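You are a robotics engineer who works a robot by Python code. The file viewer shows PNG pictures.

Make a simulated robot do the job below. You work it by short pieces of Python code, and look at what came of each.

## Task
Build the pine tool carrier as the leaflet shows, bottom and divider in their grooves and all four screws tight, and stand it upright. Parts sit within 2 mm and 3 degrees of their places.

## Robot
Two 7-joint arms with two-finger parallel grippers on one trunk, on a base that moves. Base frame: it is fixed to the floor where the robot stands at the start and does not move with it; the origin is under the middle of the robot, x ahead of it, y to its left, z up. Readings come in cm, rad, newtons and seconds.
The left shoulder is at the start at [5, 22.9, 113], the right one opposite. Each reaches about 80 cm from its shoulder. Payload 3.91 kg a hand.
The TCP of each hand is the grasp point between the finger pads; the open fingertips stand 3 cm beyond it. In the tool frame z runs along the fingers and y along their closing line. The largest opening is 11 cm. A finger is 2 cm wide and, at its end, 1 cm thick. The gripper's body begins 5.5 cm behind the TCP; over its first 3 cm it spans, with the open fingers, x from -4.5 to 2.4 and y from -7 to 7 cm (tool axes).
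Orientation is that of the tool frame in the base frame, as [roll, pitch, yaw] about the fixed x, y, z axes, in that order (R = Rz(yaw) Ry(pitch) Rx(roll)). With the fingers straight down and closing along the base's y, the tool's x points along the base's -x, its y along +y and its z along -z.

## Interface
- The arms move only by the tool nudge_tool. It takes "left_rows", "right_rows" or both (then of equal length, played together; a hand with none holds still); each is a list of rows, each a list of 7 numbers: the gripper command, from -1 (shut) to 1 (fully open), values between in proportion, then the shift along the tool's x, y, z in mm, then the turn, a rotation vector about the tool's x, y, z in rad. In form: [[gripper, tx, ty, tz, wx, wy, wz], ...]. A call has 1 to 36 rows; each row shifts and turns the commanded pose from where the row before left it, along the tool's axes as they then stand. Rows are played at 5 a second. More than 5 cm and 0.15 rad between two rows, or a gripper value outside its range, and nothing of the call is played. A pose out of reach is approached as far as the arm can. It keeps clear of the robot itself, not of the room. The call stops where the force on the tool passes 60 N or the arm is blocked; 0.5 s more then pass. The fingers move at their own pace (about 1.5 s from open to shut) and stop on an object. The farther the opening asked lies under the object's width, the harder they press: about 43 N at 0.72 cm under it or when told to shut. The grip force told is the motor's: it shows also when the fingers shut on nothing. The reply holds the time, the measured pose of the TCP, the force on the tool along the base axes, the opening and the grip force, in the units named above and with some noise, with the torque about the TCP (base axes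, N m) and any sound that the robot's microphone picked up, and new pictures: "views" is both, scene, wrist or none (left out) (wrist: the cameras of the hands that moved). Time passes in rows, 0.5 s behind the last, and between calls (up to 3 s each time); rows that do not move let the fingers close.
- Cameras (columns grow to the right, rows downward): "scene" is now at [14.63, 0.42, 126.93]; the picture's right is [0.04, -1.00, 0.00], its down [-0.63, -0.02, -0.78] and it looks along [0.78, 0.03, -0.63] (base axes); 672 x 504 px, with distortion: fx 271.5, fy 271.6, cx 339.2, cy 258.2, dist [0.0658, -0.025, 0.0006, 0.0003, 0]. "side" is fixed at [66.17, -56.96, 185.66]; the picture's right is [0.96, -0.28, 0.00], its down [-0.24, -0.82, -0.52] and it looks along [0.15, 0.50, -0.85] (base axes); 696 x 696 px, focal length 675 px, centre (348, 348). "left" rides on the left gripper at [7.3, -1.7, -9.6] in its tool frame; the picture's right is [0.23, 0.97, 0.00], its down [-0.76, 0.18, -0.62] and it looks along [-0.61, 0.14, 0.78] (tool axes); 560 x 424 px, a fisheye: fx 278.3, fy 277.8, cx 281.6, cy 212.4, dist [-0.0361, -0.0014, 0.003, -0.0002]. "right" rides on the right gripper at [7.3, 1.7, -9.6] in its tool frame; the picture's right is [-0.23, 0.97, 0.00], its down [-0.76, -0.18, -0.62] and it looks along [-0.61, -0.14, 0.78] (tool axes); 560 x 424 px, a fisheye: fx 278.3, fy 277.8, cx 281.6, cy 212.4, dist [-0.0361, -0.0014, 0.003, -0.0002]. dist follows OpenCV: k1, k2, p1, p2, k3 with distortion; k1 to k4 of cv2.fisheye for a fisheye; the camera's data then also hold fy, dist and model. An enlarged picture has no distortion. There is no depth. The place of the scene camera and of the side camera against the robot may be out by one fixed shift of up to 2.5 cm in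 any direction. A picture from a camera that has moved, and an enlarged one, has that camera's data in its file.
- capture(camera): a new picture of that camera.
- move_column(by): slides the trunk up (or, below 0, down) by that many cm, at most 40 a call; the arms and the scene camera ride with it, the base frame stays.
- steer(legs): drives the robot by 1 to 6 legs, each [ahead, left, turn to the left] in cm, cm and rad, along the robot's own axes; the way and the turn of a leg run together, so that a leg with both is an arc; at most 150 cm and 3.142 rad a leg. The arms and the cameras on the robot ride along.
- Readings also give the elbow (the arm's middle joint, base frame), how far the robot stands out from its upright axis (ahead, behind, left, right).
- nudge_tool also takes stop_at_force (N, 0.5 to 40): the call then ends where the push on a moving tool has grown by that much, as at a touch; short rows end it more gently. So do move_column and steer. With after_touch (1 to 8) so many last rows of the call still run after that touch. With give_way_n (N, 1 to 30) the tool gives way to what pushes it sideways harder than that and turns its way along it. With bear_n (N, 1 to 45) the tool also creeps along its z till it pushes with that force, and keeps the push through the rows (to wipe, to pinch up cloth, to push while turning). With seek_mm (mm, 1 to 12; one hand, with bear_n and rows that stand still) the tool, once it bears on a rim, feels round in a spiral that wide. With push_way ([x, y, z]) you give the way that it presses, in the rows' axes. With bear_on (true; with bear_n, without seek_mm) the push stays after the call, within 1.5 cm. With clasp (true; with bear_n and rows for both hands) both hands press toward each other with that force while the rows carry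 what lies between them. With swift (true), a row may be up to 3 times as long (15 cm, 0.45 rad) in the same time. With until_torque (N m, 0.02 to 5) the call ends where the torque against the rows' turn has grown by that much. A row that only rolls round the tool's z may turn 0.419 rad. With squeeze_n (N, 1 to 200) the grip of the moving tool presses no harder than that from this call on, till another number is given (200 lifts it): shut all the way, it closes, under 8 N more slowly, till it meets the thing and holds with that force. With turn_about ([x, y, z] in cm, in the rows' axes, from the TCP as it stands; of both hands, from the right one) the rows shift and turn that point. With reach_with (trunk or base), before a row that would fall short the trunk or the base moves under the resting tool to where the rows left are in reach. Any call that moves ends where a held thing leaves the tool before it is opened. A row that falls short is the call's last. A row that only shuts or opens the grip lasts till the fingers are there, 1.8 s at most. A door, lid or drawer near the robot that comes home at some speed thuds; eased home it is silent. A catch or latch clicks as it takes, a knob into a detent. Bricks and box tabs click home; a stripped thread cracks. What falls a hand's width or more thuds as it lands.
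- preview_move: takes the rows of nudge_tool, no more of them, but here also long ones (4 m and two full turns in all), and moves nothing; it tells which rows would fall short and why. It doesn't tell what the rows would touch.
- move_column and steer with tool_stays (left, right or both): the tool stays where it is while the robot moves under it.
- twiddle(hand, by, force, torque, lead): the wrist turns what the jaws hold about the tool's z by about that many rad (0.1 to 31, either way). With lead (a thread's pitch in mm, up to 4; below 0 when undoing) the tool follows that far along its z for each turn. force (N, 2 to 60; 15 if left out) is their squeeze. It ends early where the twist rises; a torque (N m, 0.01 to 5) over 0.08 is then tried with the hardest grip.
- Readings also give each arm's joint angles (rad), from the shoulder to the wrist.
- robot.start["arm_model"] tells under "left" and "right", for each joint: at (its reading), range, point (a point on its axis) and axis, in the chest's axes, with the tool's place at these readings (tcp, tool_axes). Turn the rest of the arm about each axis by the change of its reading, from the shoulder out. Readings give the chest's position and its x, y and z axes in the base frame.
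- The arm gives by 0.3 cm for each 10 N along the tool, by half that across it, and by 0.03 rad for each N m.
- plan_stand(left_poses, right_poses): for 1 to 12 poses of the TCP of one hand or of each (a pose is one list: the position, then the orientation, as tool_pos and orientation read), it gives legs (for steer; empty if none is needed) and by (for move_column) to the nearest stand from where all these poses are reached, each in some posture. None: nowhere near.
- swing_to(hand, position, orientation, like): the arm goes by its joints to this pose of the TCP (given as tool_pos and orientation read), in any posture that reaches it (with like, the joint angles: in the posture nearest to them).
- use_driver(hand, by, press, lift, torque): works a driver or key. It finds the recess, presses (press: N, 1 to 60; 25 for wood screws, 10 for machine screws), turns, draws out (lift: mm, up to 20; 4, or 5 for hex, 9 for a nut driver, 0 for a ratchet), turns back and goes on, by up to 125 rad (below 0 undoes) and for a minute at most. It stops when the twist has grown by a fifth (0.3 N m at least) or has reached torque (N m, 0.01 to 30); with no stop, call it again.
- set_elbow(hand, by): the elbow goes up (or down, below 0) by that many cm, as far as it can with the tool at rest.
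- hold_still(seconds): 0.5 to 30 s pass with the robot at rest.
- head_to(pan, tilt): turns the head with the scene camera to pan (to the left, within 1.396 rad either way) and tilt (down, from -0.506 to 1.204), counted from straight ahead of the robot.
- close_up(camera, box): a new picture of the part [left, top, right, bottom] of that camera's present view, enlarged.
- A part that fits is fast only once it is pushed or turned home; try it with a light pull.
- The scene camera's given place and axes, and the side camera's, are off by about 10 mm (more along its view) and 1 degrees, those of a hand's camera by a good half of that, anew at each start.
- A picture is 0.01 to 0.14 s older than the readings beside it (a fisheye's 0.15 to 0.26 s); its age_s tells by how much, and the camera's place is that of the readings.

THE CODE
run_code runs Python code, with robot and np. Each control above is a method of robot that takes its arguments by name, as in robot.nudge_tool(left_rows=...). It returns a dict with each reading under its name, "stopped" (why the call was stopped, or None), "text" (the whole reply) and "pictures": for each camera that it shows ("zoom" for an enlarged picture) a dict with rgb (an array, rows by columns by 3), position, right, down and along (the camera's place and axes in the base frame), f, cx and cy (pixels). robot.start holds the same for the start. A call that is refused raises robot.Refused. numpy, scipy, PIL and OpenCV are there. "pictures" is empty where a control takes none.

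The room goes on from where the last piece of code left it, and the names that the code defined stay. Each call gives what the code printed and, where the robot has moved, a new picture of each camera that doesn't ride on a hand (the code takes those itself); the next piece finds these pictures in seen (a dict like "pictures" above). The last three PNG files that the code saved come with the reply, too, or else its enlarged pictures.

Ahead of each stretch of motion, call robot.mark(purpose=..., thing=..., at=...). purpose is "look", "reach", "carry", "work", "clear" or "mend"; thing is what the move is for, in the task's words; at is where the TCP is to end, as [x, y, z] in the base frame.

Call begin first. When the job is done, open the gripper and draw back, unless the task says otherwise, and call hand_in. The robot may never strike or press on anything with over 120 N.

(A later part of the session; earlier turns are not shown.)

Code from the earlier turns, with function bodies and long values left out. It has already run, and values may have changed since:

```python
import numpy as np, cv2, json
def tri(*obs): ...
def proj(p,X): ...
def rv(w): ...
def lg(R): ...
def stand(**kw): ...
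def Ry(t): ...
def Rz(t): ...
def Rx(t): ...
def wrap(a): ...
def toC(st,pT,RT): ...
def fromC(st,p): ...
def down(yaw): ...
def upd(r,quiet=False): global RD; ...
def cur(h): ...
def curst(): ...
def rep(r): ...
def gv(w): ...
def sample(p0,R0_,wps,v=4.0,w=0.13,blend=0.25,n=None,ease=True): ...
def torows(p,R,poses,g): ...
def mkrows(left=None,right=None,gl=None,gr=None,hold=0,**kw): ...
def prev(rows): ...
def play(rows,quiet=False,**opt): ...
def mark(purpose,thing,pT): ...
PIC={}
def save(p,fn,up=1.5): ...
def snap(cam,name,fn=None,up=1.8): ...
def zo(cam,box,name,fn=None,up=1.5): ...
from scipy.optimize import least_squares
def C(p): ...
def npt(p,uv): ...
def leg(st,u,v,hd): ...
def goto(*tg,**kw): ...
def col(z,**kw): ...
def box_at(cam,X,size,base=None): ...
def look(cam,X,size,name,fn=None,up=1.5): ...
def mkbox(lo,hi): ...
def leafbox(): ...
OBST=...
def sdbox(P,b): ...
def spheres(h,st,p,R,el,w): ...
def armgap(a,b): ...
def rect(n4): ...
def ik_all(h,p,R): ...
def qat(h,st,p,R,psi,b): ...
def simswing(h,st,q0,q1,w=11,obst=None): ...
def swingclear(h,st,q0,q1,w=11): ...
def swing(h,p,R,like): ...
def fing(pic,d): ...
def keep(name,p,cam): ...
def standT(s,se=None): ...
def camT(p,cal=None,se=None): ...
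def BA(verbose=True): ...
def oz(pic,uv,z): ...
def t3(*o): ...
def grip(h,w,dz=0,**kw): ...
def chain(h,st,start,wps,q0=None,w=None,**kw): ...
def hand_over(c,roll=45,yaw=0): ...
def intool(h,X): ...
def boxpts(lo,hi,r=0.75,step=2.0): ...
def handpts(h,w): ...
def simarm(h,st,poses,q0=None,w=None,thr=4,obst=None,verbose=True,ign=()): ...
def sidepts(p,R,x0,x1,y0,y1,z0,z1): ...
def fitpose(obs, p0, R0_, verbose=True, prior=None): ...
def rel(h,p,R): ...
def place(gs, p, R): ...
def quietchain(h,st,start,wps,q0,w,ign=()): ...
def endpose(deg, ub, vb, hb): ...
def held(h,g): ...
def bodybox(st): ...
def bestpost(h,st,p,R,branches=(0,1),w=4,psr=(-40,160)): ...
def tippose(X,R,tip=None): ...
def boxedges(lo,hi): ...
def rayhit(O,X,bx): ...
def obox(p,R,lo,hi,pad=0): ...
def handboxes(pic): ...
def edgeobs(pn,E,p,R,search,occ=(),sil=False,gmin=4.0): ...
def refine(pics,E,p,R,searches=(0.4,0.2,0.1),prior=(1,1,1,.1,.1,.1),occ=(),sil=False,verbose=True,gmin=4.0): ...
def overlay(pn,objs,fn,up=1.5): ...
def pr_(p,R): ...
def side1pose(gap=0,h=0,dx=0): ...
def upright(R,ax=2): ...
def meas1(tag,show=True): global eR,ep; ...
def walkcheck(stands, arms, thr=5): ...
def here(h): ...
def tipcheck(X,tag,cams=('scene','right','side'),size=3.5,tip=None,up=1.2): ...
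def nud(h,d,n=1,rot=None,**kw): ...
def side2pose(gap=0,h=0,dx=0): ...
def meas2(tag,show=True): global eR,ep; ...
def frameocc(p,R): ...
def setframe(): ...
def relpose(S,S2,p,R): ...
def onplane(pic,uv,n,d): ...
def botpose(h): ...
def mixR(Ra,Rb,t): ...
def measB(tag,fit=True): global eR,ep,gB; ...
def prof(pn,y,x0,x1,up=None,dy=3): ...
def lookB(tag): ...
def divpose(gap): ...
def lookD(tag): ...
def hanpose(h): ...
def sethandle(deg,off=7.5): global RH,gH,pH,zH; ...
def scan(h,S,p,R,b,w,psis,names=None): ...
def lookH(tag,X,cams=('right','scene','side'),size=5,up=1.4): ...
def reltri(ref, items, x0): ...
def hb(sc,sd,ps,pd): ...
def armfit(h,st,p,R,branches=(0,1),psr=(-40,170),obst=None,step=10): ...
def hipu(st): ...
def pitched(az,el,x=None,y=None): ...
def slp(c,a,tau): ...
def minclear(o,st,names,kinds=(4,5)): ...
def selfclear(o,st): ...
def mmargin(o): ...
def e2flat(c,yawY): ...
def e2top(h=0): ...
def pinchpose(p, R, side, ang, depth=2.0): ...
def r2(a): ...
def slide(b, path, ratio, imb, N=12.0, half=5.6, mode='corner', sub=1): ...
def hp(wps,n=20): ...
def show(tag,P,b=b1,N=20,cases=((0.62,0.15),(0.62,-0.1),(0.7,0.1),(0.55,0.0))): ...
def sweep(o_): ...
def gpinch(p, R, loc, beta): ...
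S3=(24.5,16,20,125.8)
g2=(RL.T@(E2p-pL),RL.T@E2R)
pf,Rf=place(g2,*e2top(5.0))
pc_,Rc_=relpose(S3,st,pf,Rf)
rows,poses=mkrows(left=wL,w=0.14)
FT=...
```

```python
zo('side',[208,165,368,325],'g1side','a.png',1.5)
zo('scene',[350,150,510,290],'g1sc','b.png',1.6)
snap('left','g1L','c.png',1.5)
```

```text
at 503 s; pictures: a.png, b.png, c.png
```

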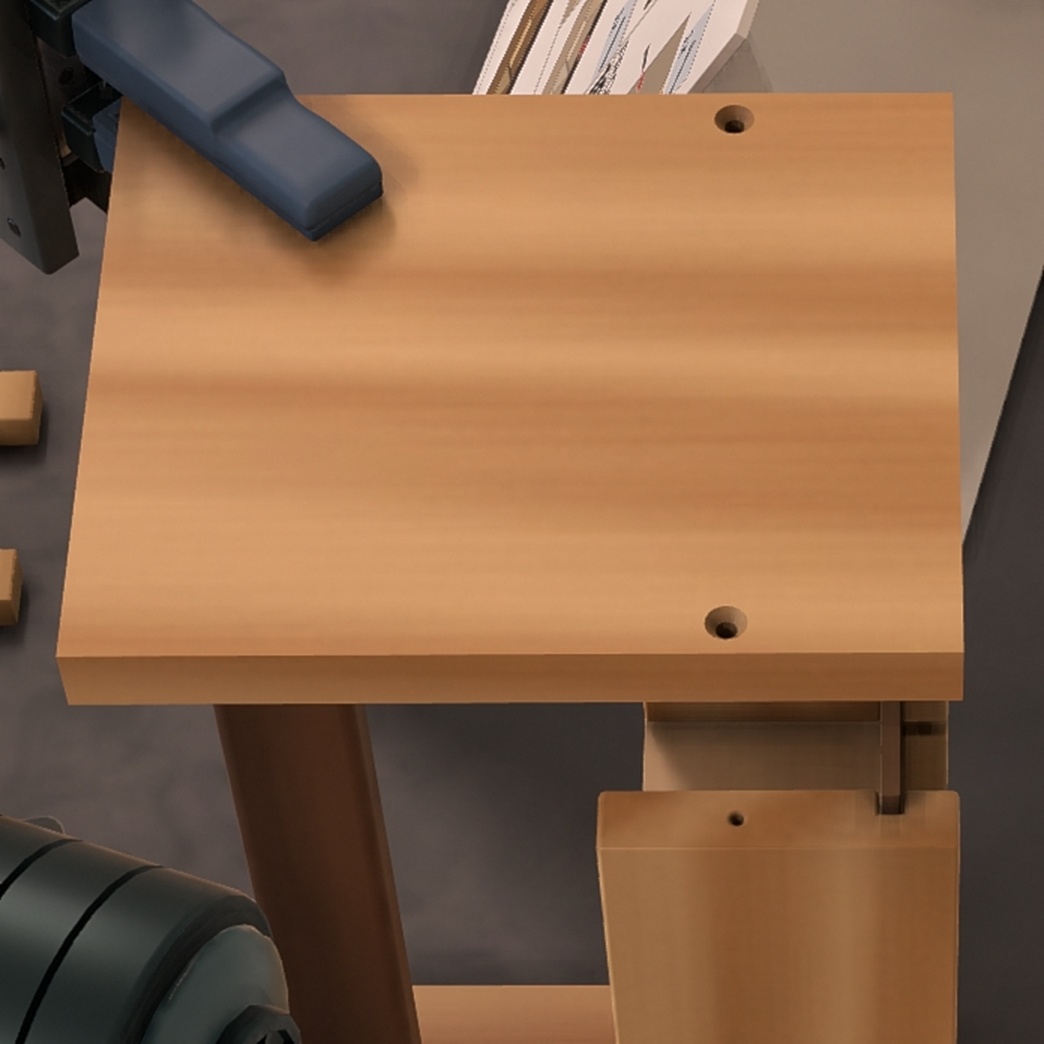

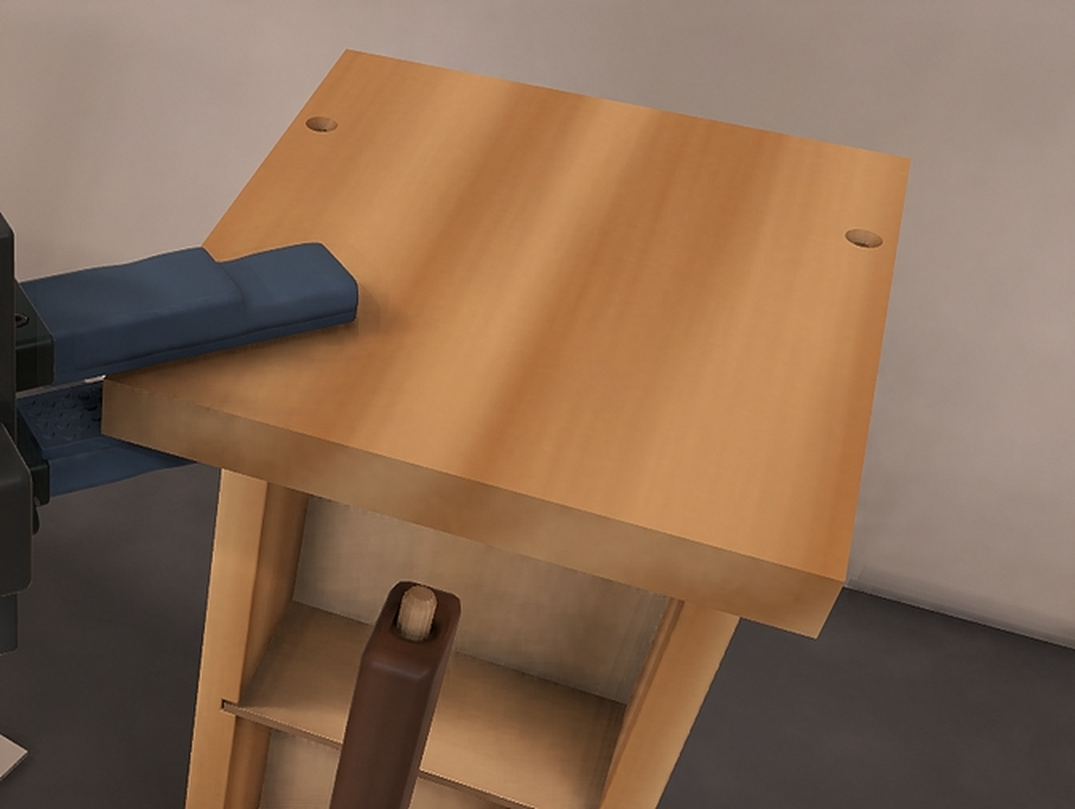

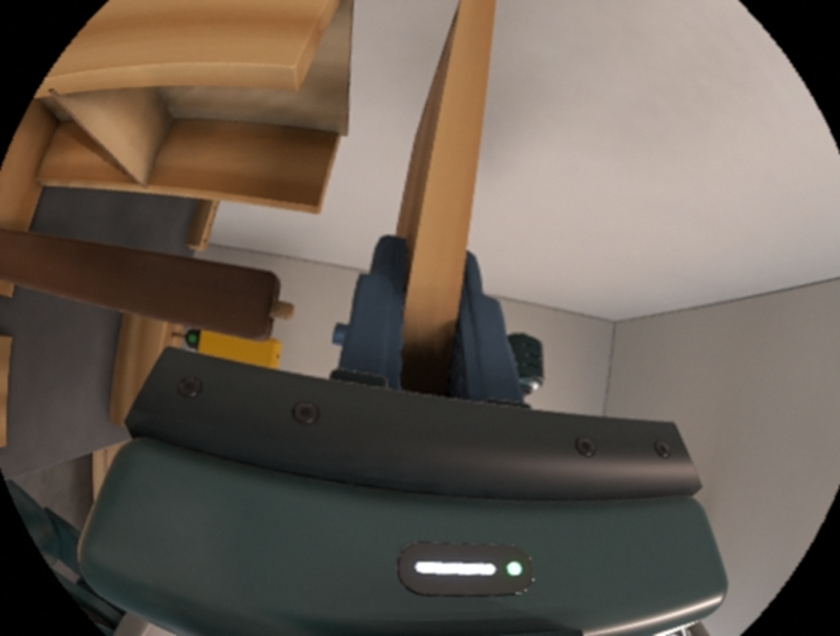

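```python
def fitb(obs,refs,p0,R0_,sig=0.25):
    # obs: (pic, local xyz, uv, shifted?) ; refs: (pic, world xyz, uv) tie the head camera's shift
    def res(x):
        R=rv(x[3:6])@R0_;p=p0+x[:3];r=[]
        for pn,L_,uv,sh in obs: r+=list(proj(C(pn),[p+R@np.array(L_,float)+(x[6:9] if sh else 0)])[0]*PIC[pn].get('up',1)-uv)
        for pn,X,uv in refs: r+=list(2*(proj(C(pn),[np.array(X)+x[6:9]])[0]*PIC[pn].get('up',1)-uv))
        return np.r_[r,x[6:9]/sig]
    s=least_squares(res,np.zeros(9));print('res',np.round(s.fun,1));print('shift',np.round(s.x[6:9],2));return p0+s.x[:3],rv(s.x[3:6])@R0_
obs=[('g1side',L_,uv,0) for L_,uv in [((-7.5,0,0),(953,93)),((7.5,0,0),(963,652)),((7.5,17.5,0),(57,657)),((-7.5,17.5,0),(122,96)),((7.5,0,1.5),(962,700)),((7.5,17.5,1.5),(69,705)),((-6.75,4.6,0),(734,119)),((6.75,4.6,0),(726,622))]]
obs+=[('g1sc',L_,uv,1) for L_,uv in [((-7.5,0,0),(347,49)),((7.5,0,0),(910,158)),((7.5,17.5,0),(845,582)),((-7.5,17.5,0),(103,380)),((7.5,17.5,1.5),(818,638)),((-7.5,17.5,1.5),(102,433)),((-6.75,4.6,0),(321,124)),((6.75,4.6,0),(863.5,238))]]
DT=np.array([65.69,26.03,111.41])
bp,bR=fitb(obs,[('g1sc',DT,(420,596))],*held('left',g2))
print(np.round(bp,2),np.round(bR,4));print(held('left',g2)[0])
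for nm,L_,tg in [('d',(0,14.9,1.5),DT),('p1',(6.75,4.6,1.5),FT['p1']),('p2',(-6.75,4.6,1.5),FT['p2']),('b1',(6.54,1.4,1.5),FT['b1']),('b2',(-6.54,1.4,1.5),FT['b2'])]: print(nm,np.round(bp+bR@np.array(L_)-tg,2))
```

```text
res [ 0.6 -1.1  2.4 -0.  -1.6 -1.1 -1.  -1.6  2.2  0.3 -1.4 -0.7  0.7 -0.7  1.   0.5 -1.   0.4  1.5  0.3  0.6  0.5  0.3 -0.1 -0.6  1.3 -0.8  2.2  0.6
  1.   0.8  0.4 -0.7 -3.2  0.1  0.  -0.6]
shift [ 0.03  0.01 -0.15]
[ 80.53  25.79 117.16] [[ 0. -1. -0.]
 [-1. -0. -0.]
 [ 0.  0. -1.]]
[ 80.62  25.86 117.06]
d [-0.06 -0.28  4.27]
p1 [ 0.04 -0.3   5.22]
p2 [-0.05 -0.25  5.21]
b1 [ 0.05 -0.27  4.71]
b2 [-0.04 -0.27  4.71]
at 503 s; pictures: none, as the robot has not moved
```

```python
pL,RL=cur('left');g2=(RL.T@(bp-pL),RL.T@bR)
Yv=np.array([-1.,0.0025,0]);Yv/=np.linalg.norm(Yv);RT2=np.stack([np.cross(Yv,[0,0,-1.]),Yv,[0,0,-1.]],1)
mid=(FT['p1']+FT['p2'])/2+[0.02,-0.01,0];PT2=mid-RT2@np.array([0,4.6,1.5]);print(PT2,PT2+RT2@[0,14.9,1.5],lg(RT2@bR.T))
pt,Rt_=place(g2,PT2+[0,0,1.45],RT2);print(pt-pL)
rows,poses=mkrows(left=[(pt+[0,0,1.2],Rt_,1.2),(pt,Rt_,0.8)]);simarm('left',curst(),poses['left'])
r=play(rows)
```

```text
[ 80.56  26.03 111.95] [ 65.66  26.07 110.45] [ 0.   -0.   -0.01]
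[ 0.06  0.32 -3.78]
left n 6 end q [ 1.5   0.84 -1.95  2.08  1.73  0.38 -1.97] el [ 35.  67. 123.] psi 105 min margin 0.38 maxstep 0.06 {('handle', 'finger'): (2.4, 5), ('handle', 'held'): (0.3, 5), ('bot', 'held'): (0.9, 5), ('side1', 'held'): (1.3, 5), ('side2', 'held'): (1.3, 5)}
t 504.3 stopped: None | stand [ 24.8  15.9  20.  125.7]
 L p[ 66.1   32.3  112.56] z[0.708, -0.706, 0.001] x[0.706, 0.708, -0.004] w1.49 g43.1 F[-0.08 -0.44 -2.  ] M[ 0.12  0.11 -0.02]
    q[ 1.47  0.85 -1.92  2.08  1.75  0.36 -2.  ] el[ 34.  67. 123.]
 R p[ 67.27  -1.9  114.6 ] z[-0.002, 0.0, -1.0] x[-0.503, 0.865, 0.001] w0.0 g32.1 F[0.4  0.43 0.2 ] M[ 0.01 -0.04 -0.01]
    q[ 2.29  1.32 -2.07  2.21 -1.32  1.64 -0.9 ] el[ 55. -29. 131.]
  > left joints allow a turn about the tool's z of: [1.047, -6.283]
at 504 s; pictures: scene, side
```

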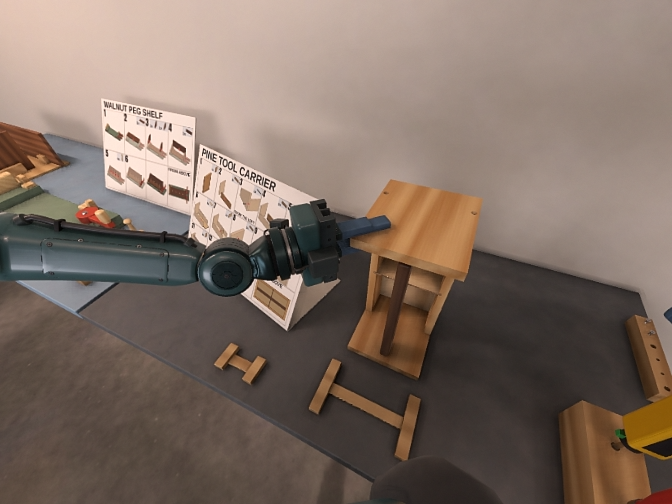

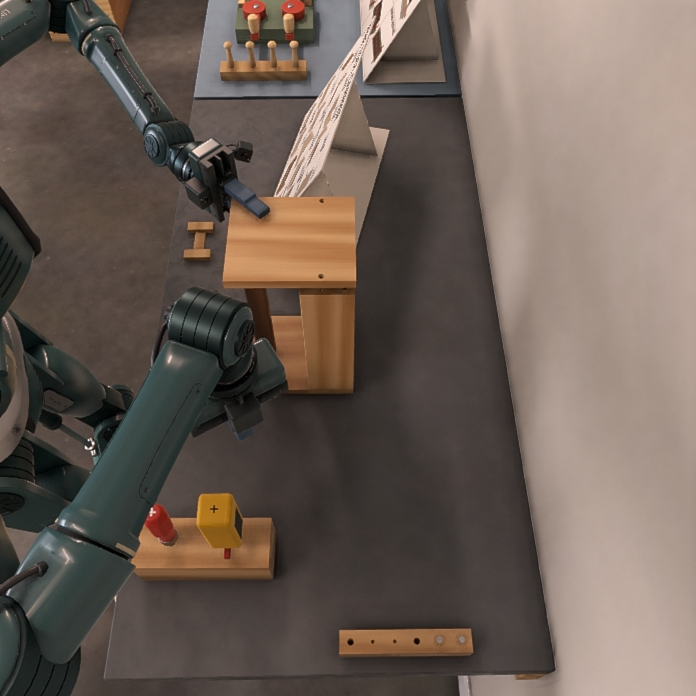

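```python
zo('side',[208,175,368,335],'g2side','a.png',1.5)
zo('scene',[345,165,505,305],'g2sc','b.png',1.6)
zo('left',[170,0,330,160],'g2L','c.png',1.5)
```

```text
at 504 s; pictures: a.png, b.png, c.png
```

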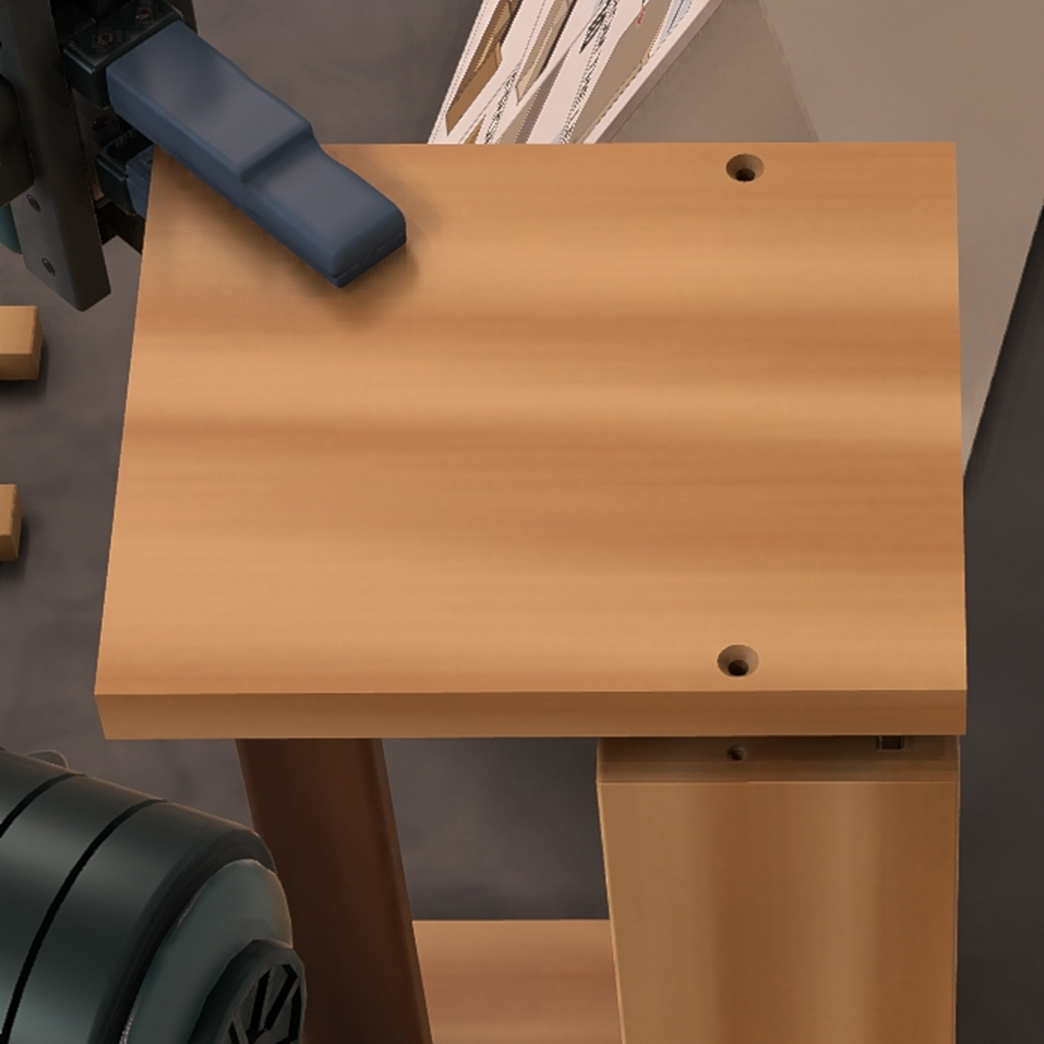

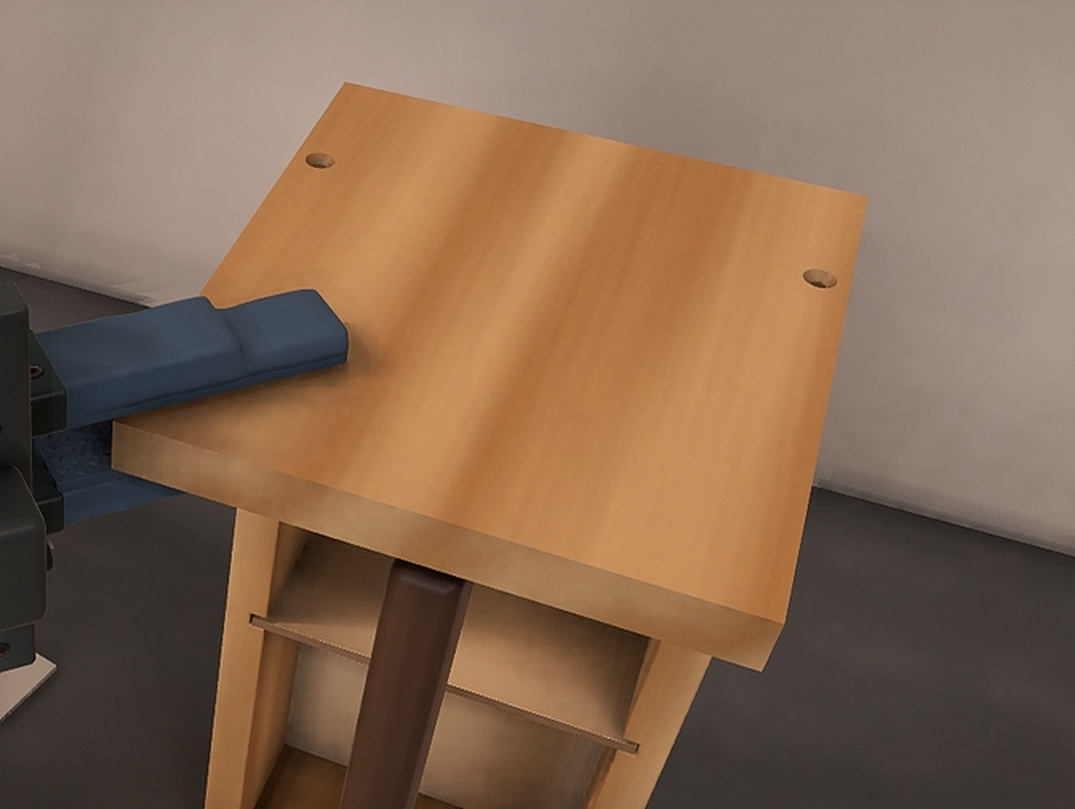

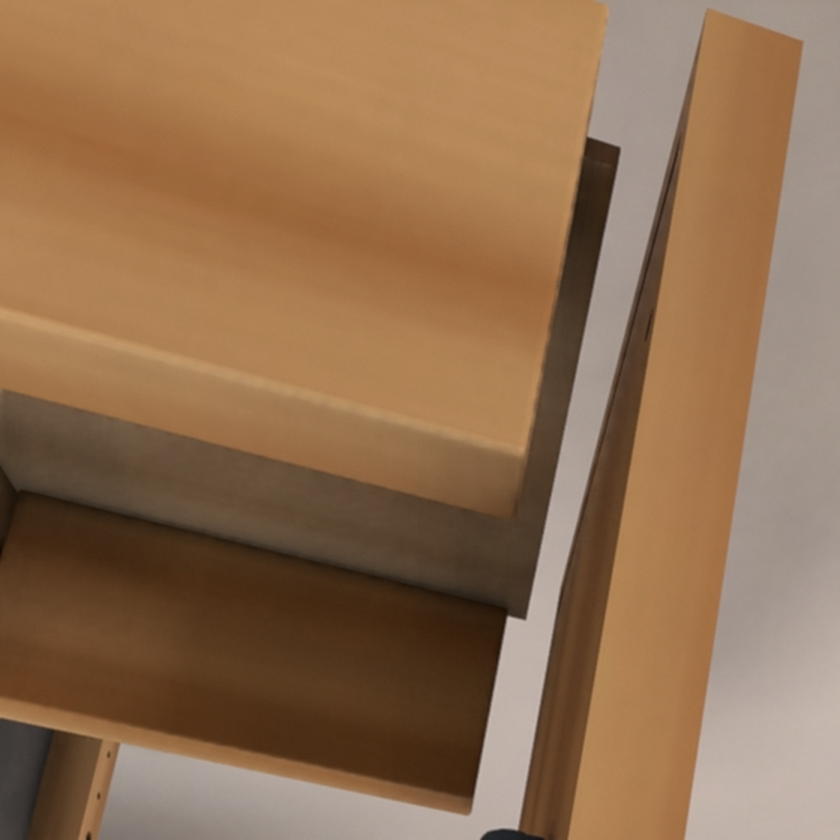

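```python
sh=np.array([0.03,0.01,-0.15]);Xr=onplane('g1sc',(223,705),[1,0,0],73.08+sh[0])-sh;print(Xr)
obs=[('g2side',L_,uv,0) for L_,uv in [((-7.5,0,0),(956,142)),((7.5,0,0),(967,689)),((7.5,17.5,0),(95,694)),((7.5,0,1.5),(966,735)),((7.5,17.5,1.5),(106,739)),((-6.75,4.6,0),(745,167.5)),((6.75,4.6,0),(738,661))]]
obs+=[('g2sc',L_,uv,1) for L_,uv in [((-7.5,0,0),(346,82)),((7.5,0,0),(868,197)),((7.5,17.5,0),(783,624)),((-7.5,17.5,0),(112,421)),((7.5,17.5,1.5),(762,671)),((-7.5,17.5,1.5),(111,468)),((-6.75,4.6,0),(320,160)),((6.75,4.6,0),(820,278.5))]]
bp,bR=fitb(obs,[('g2sc',Xr,(250,619))],*held('left',g2))
print(np.round(bp,2),np.round(lg(RT2@bR.T),4));print(held('left',g2)[0])
for nm,L_,tg in [('d',(0,14.9,1.5),DT),('p1',(6.75,4.6,1.5),FT['p1']),('p2',(-6.75,4.6,1.5),FT['p2']),('b1',(6.54,1.4,1.5),FT['b1']),('b2',(-6.54,1.4,1.5),FT['b2'])]: print(nm,np.round(bp+bR@np.array(L_)-tg,3).tolist())
print(oz('g2side',(737,752),110.45),FT['p1'])
```

```text
[73.08 32.48 97.1 ]
res [ 0.4 -0.5  0.9  1.2 -1.6  0.1  0.6  0.2 -1.4  0.1  0.4 -0.   0.7  0.5 -1.3 -0.4  0.2 -1.2  0.7 -0.4  0.2 -0.  -1.1  0.3 -0.1  0.5 -0.2  0.4 -0.3
 -0.4  1.2  0.7  0.1  0.1 -0.6]
shift [ 0.01  0.02 -0.16]
[ 80.65  26.19 113.37] [ 0.   -0.   -0.01]
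[ 80.56  26.32 113.38]
d [0.053, 0.119, 0.48]
p1 [0.15, 0.098, 1.425]
p2 [0.062, 0.145, 1.424]
b1 [0.157, 0.126, 0.92]
b2 [0.075, 0.126, 0.92]
[ 75.94  19.34 110.45] [ 75.91  19.33 110.45]
at 504 s; pictures: none, as the robot has not moved
```

```python
pL,RL=cur('left');dR=Rz(-0.006);ctr=bp+bR@np.array([0,4.6,1.5])
p1_=ctr+dR@(pL-ctr)+[-0.085,-0.155,-0.15];print(p1_-pL)
rows,poses=mkrows(left=[(p1_,dR@RL,0.15),(p1_+[0,0,-0.85],dR@RL,0.17)],ease=False);print(len(rows['left_rows']))
mark('work','end panel',p1_+[0,0,-1.3])
r=play(rows,stop_at_force=8)
```

```text
[-0.05 -0.1  -0.15]
7
t 506.1 stopped: None | stand [ 24.8  15.9  19.8 125.7]
 L p[ 66.    32.05 111.7 ] z[0.703, -0.711, 0.007] x[0.711, 0.703, -0.003] w1.49 g43.4 F[1.21 0.14 2.5 ] M[-0.11  0.13 -0.01]
    q[ 1.44  0.84 -1.92  2.06  1.69  0.38 -1.96] el[ 35.  67. 122.]
 R p[ 67.25  -1.9  114.61] z[-0.001, -0.002, -1.0] x[-0.503, 0.865, -0.001] w0.0 g31.3 F[-0.3   0.33 -0.3 ] M[-0.01  0.02  0.01]
    q[ 2.29  1.32 -2.07  2.21 -1.32  1.64 -0.9 ] el[ 55. -29. 131.]
  > left joints allow a turn about the tool's z of: [1.047, -6.283]
at 506 s; pictures: scene, side
```

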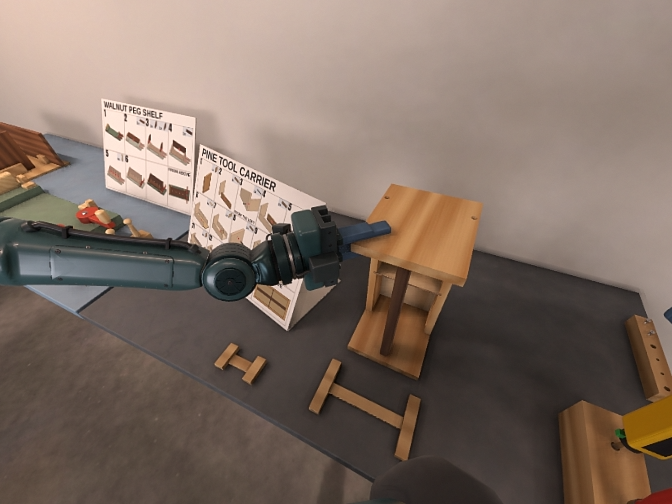

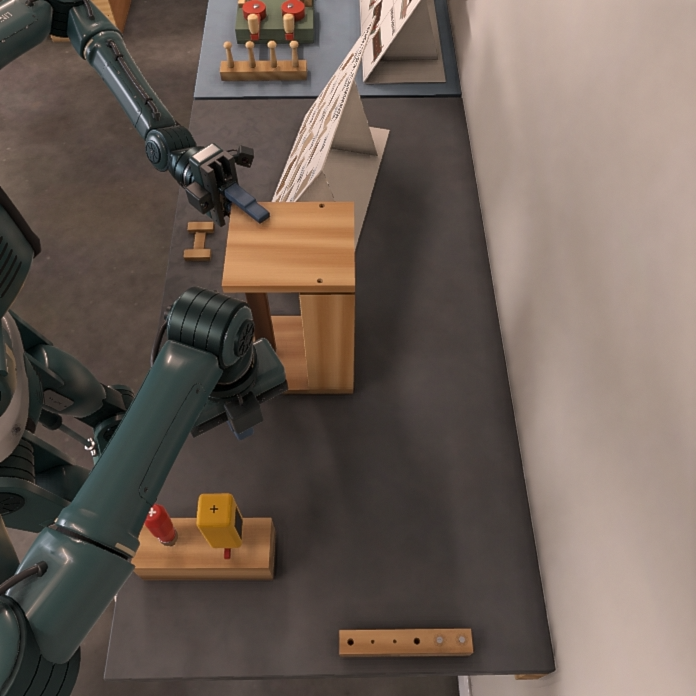

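```python
zo('side',[208,175,368,335],'g3side','a.png',1.5)
zo('scene',[345,165,505,305],'g3sc','b.png',1.6)
zo('left',[170,0,330,160],'g3L','c.png',1.5)
```

```text
at 506 s; pictures: a.png, b.png, c.png
```

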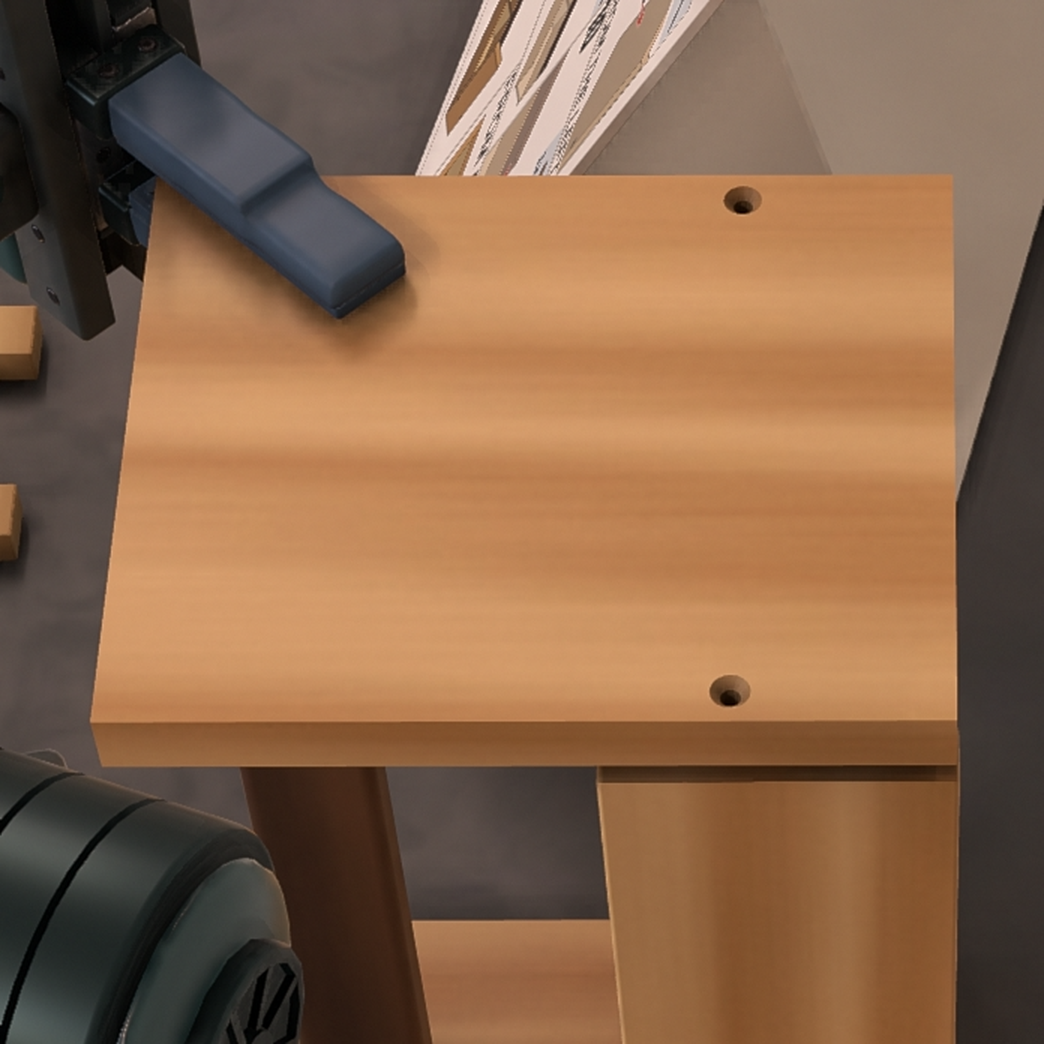

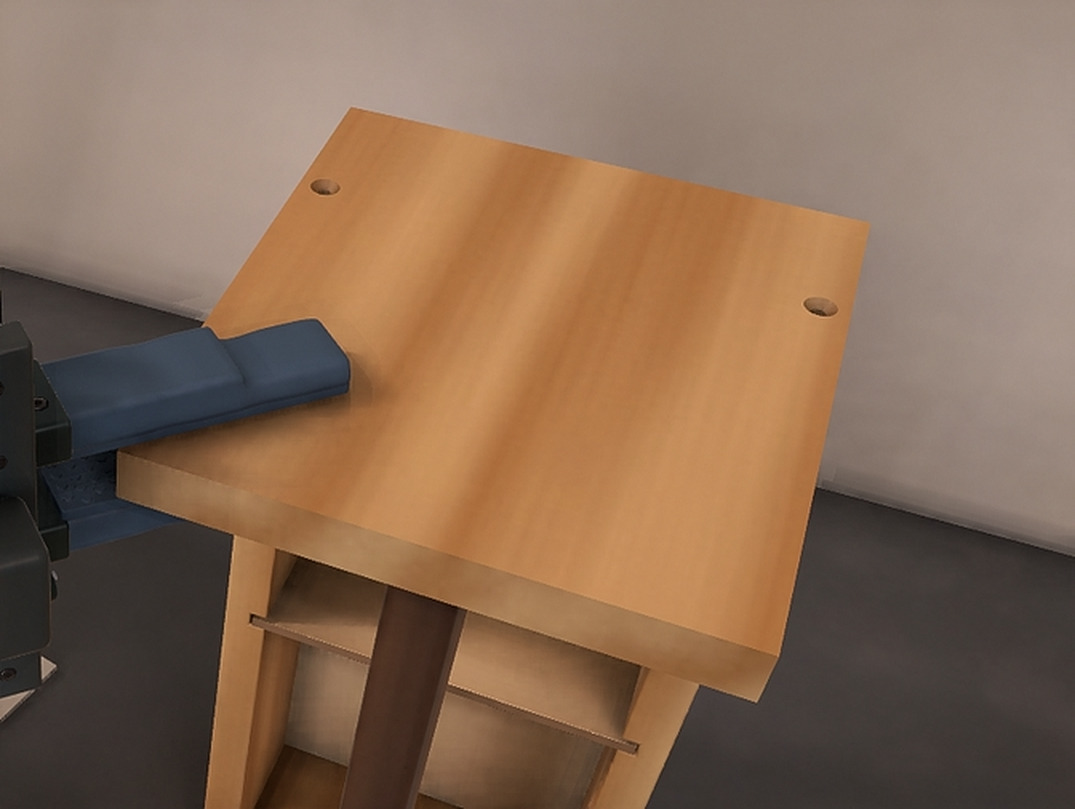

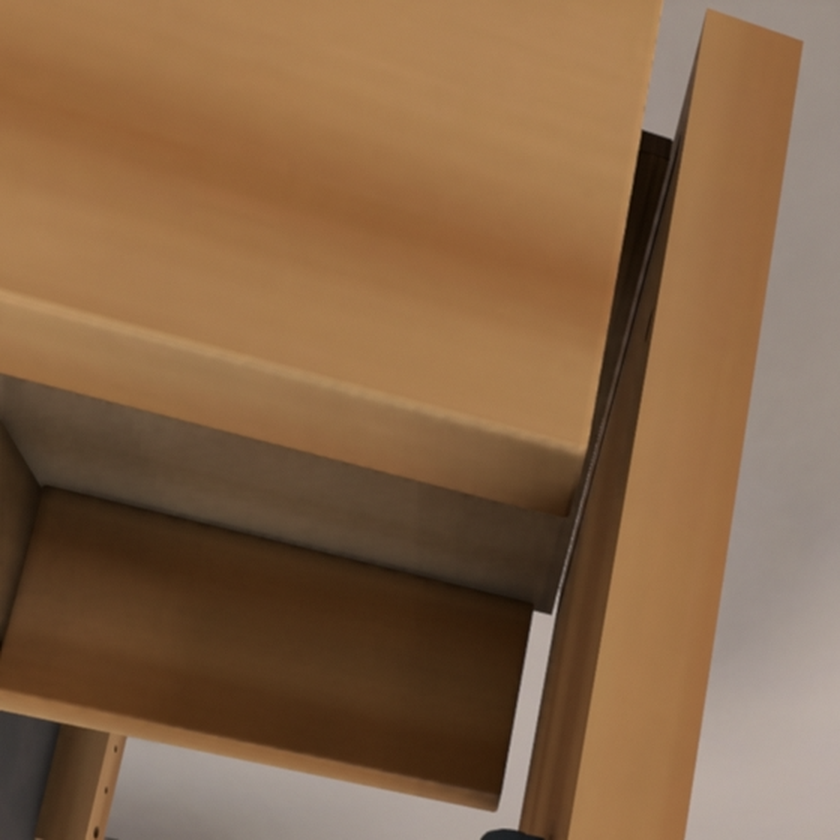

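```python
obs=[('g3side',L_,uv,0) for L_,uv in [((-7.5,0,0),(952,175)),((7.5,0,0),(957,720)),((7.5,17.5,0),(91,722)),((7.5,0,1.5),(956,765)),((7.5,17.5,1.5),(102,766)),((-6.75,4.6,0),(742.5,199.5)),((6.75,4.6,0),(730,690.5))]]
obs+=[('g3sc',L_,uv,1) for L_,uv in [((-7.5,0,0),(351,107)),((7.5,0,0),(869,224)),((7.5,17.5,0),(778,657)),((-7.5,17.5,0),(117,450)),((7.5,17.5,1.5),(757,702)),((-7.5,17.5,1.5),(117,497)),((-6.75,4.6,0),(325,187)),((6.75,4.6,0),(820.5,306.5))]]
bp,bR=fitb(obs,[('g3sc',Xr,(250,619))],*held('left',g2))
print(np.round(bp,2),np.round(lg(RT2@bR.T),4).tolist())
for nm,L_,tg in [('d',(0,14.9,1.5),DT),('p1',(6.75,4.6,1.5),FT['p1']),('p2',(-6.75,4.6,1.5),FT['p2']),('b1',(6.54,1.4,1.5),FT['b1']),('b2',(-6.54,1.4,1.5),FT['b2']),('c1',(7.5,0,1.5),FT['s1fo']),('c2',(-7.5,0,1.5),FT['s2fo'])]: print(nm,np.round(bp+bR@np.array(L_)-tg,3).tolist())
print(oz('g3side',(597,783),110.45),oz('g3side',(960,781),110.45),FT['s1no'],FT['s1fo'])
```

```text
res [ 0.7 -0.9  1.1  0.9 -2.2  0.2  1.4  0.5 -1.6  0.8 -0.1  0.1  0.4  1.1 -0.8 -0.1  0.5 -1.4  0.3 -1.1 -0.1  0.8 -0.7 -0.1 -1.1 -0.2 -0.3  0.1 -0.7
 -0.1  1.9  1.4  0.2  0.1 -0.8]
shift [ 0.04  0.02 -0.2 ]
[ 80.51  25.9  112.7 ] [0.0047, 0.0036, 0.0025]
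d [-0.072, -0.06, -0.269]
p1 [-0.027, -0.159, 0.76]
p2 [-0.012, -0.113, 0.697]
b1 [-0.018, -0.156, 0.271]
b2 [-0.001, -0.156, 0.21]
c1 [-0.045, -0.161, 0.78]
c2 [0.032, -0.077, 0.71]
[ 73.07  18.56 110.45] [ 80.54  18.58 110.45] [ 73.07  18.57 110.45] [ 80.52  18.56 110.45]
at 506 s; pictures: none, as the robot has not moved
```

```python
st=curst();pR,RR=cur('right');pL,RL=cur('left')
OBST['top']=mkbox([63.05,18.5,111.1],[80.55,33.5,112.7])
pP=np.array([66.4,25.6,116.2])
wR=[(pR+[0,4,4.5],down(110)),(pP+[0,-5,2.5],down(92)),(pP+[0,0,1.2],down(90),2.5),(pP,down(90),1.2)]
rows,poses=mkrows(right=wR,left=[(pL+[0.01,0.1,-0.22],RL)])
a=simarm('right',st,poses['right'],w=0);b=simarm('left',st,poses['left'],verbose=False)
bb=[(q,e,ps,P[k!=6],rd[k!=6],k[k!=6]) for q,e,ps,P,rd,k in b];print(armgap(a,bb));prev(rows)
```

```text
right n 12 end q [ 2.14  0.36 -1.96  1.73 -1.06  1.34 -0.01] el [ 64.  -4. 141.] psi 133 min margin 0.32 maxstep 0.15 {('top', 'finger'): (0.5, 11), ('handle', 'finger'): (1.7, 11)}
(3.1, 'finger', 'finger')
preview: every row is in reach
at 506 s; pictures: scene, side
```

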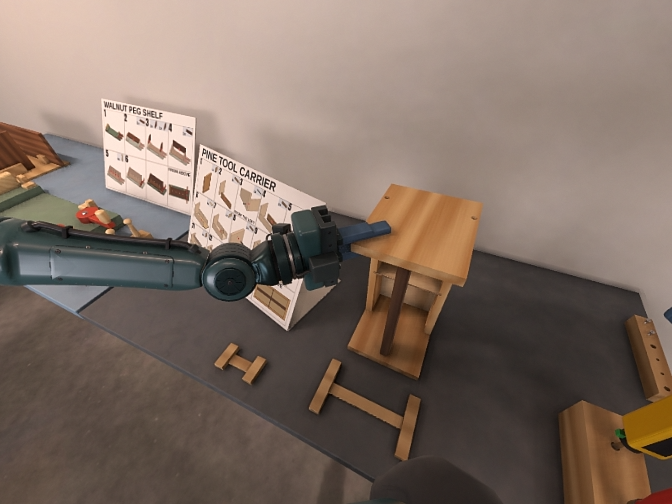

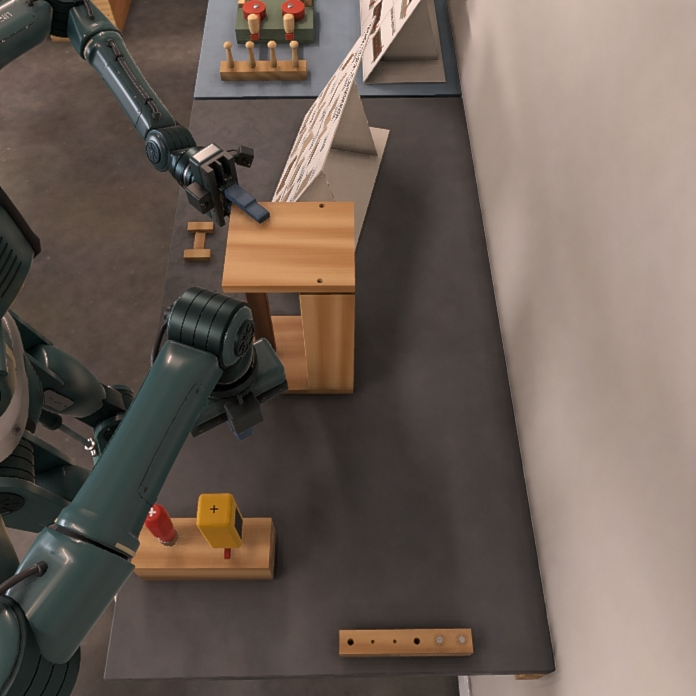

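```python
mark('reach','end panel',pP);r=play(rows)
```

```text
t 508.8 stopped: None | stand [ 24.8  15.9  19.8 125.6]
 L p[ 66.08  31.99 111.66] z[0.703, -0.711, 0.009] x[0.711, 0.703, -0.005] w1.49 g42.9 F[ 0.37 -0.2   3.8 ] M[-0.17  0.14  0.04]
    q[ 1.44  0.84 -1.92  2.06  1.67  0.38 -1.94] el[ 34.  67. 122.]
 R p[ 66.39  25.57 116.24] z[-0.001, -0.002, -1.0] x[-0.002, 1.0, -0.002] w0.0 g31.7 F[ 0.51 -0.69 -0.2 ] M[ 0.02  0.04 -0.04]
    q[ 2.13  0.36 -1.96  1.73 -1.07  1.35 -0.01] el[ 64.  -4. 141.]
  > left joints allow a turn about the tool's z of: [1.047, -6.283]
  > right joints allow a turn about the tool's z of: [3.491, -3.142]
at 509 s; pictures: scene, side
```

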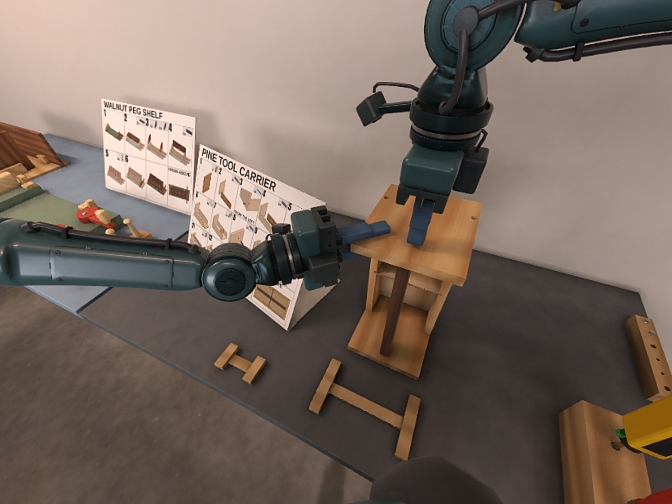

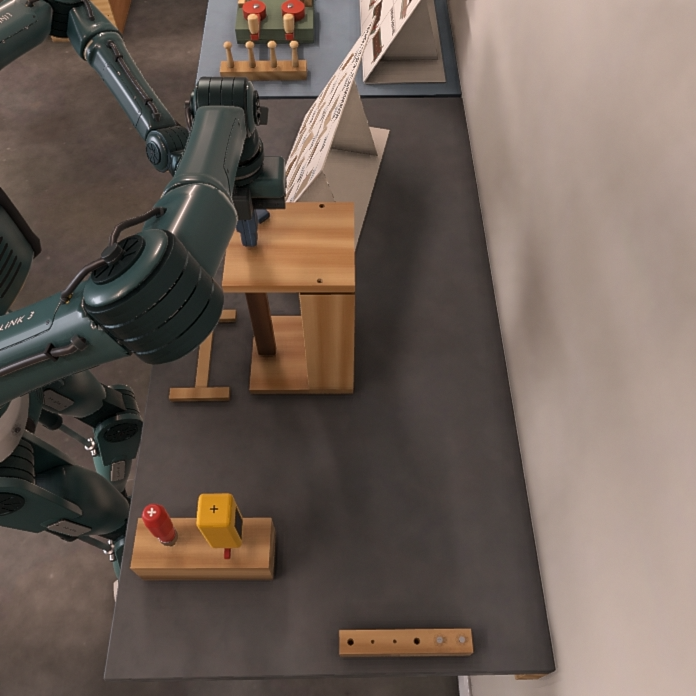

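```python
zo('side',[285,255,365,335],'g4side','a.png',1.2)
zo('scene',[345,165,505,305],'g4sc','b.png',1.6)
zo('left',[250,0,330,130],'g4L','c.png',1.5)
```

```text
at 509 s; pictures: a.png, b.png, c.png
```

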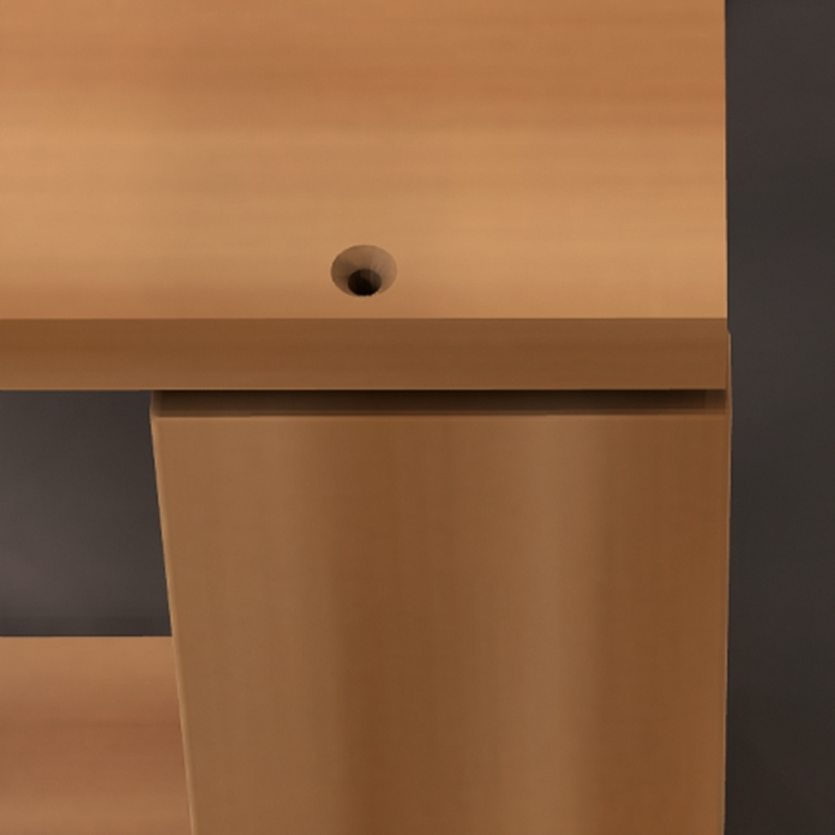

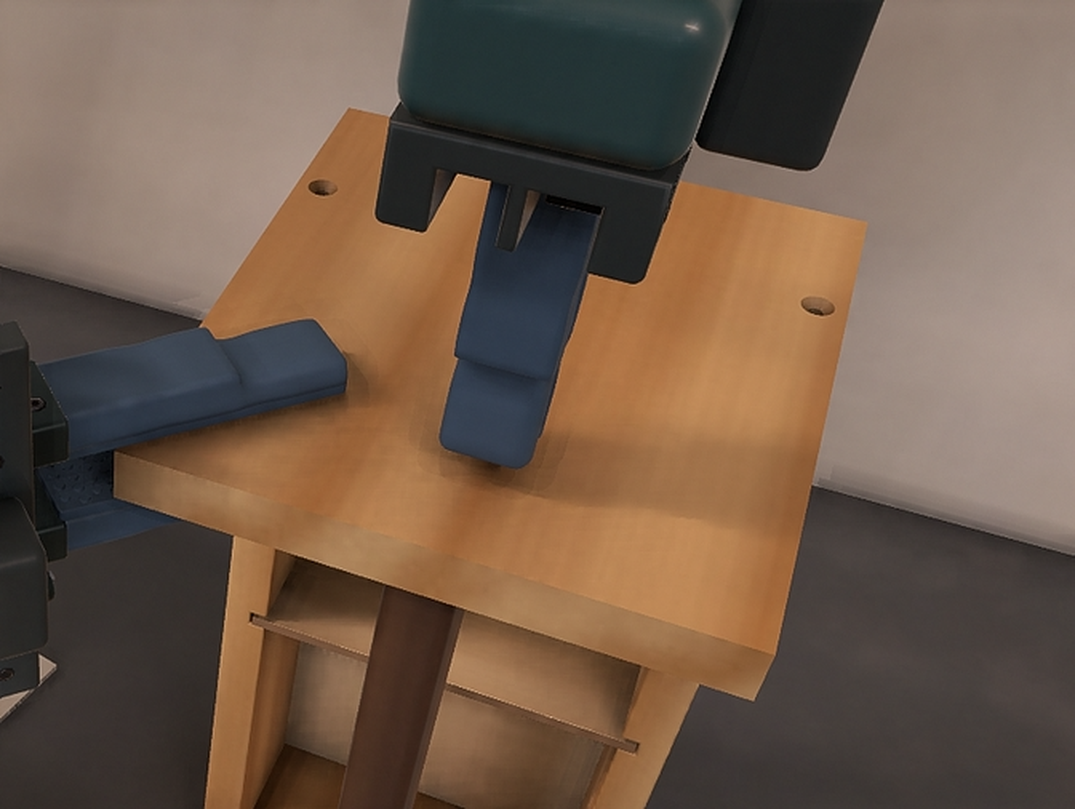

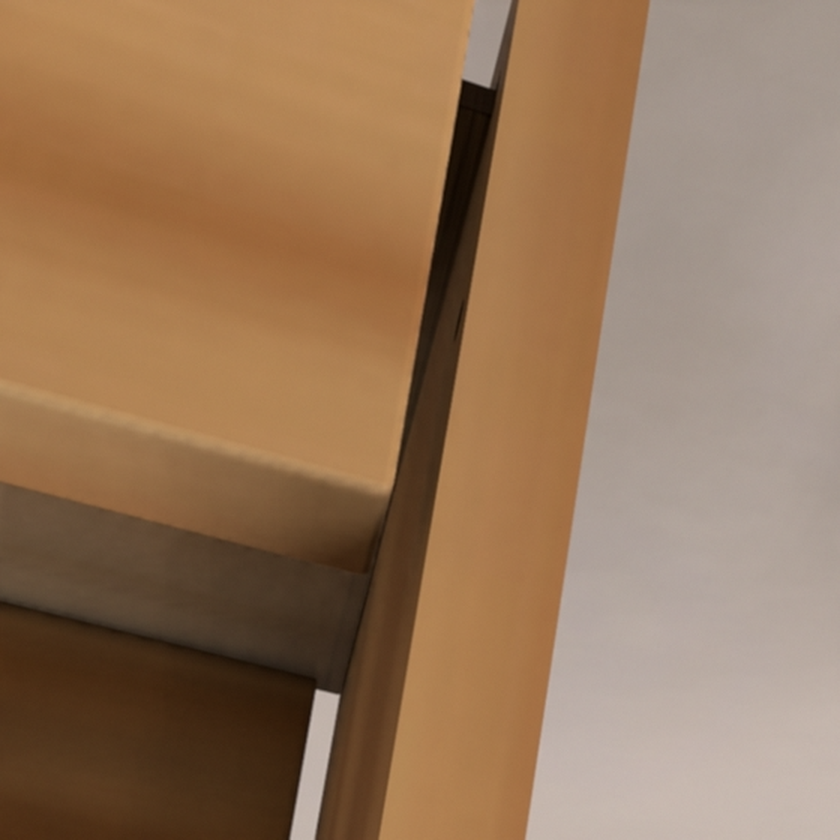

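```python
pR,RR=cur('right');pL,RL=cur('left')
mark('work','end panel',np.array([66.4,25.6,114.95]))
tR=RR.T@np.array([0,0,-2.2])*10/8;tL=RL.T@np.array([0,0,-0.3])*10/6
rows={'right_rows':[[-1,*[float(x) for x in tR],0,0,0]]*8+[[-1,0,0,0,0,0,0]]*2,'left_rows':[[-1,0,0,0,0,0,0]]*2+[[-1,*[float(x) for x in tL],0,0,0]]*6+[[-1,0,0,0,0,0,0]]*2}
r=play(rows,stop_at_force=35)
```

```text
t 511.0 stopped: None | stand [ 24.6  15.8  19.8 125.6]
 L p[ 65.96  32.18 111.16] z[0.703, -0.711, 0.004] x[0.711, 0.703, -0.002] w1.49 g43.1 F[2.   0.27 1.1 ] M[-0.03  0.16  0.05]
    q[ 1.43  0.84 -1.92  2.05  1.66  0.38 -1.94] el[ 35.  67. 122.]
 R p[ 66.27  25.52 114.93] z[0.007, 0.001, -1.0] x[-0.0, 1.0, 0.001] w0.0 g31.9 F[-1.34 -1.84 17.3 ] M[-0.12  0.03  0.02]
    q[ 2.11  0.36 -1.97  1.75 -1.1   1.32  0.01] el[ 64.  -4. 140.]
  > left joints allow a turn about the tool's z of: [1.047, -6.283]
  > right joints allow a turn about the tool's z of: [3.491, -3.142]
at 511 s; pictures: scene, side
```

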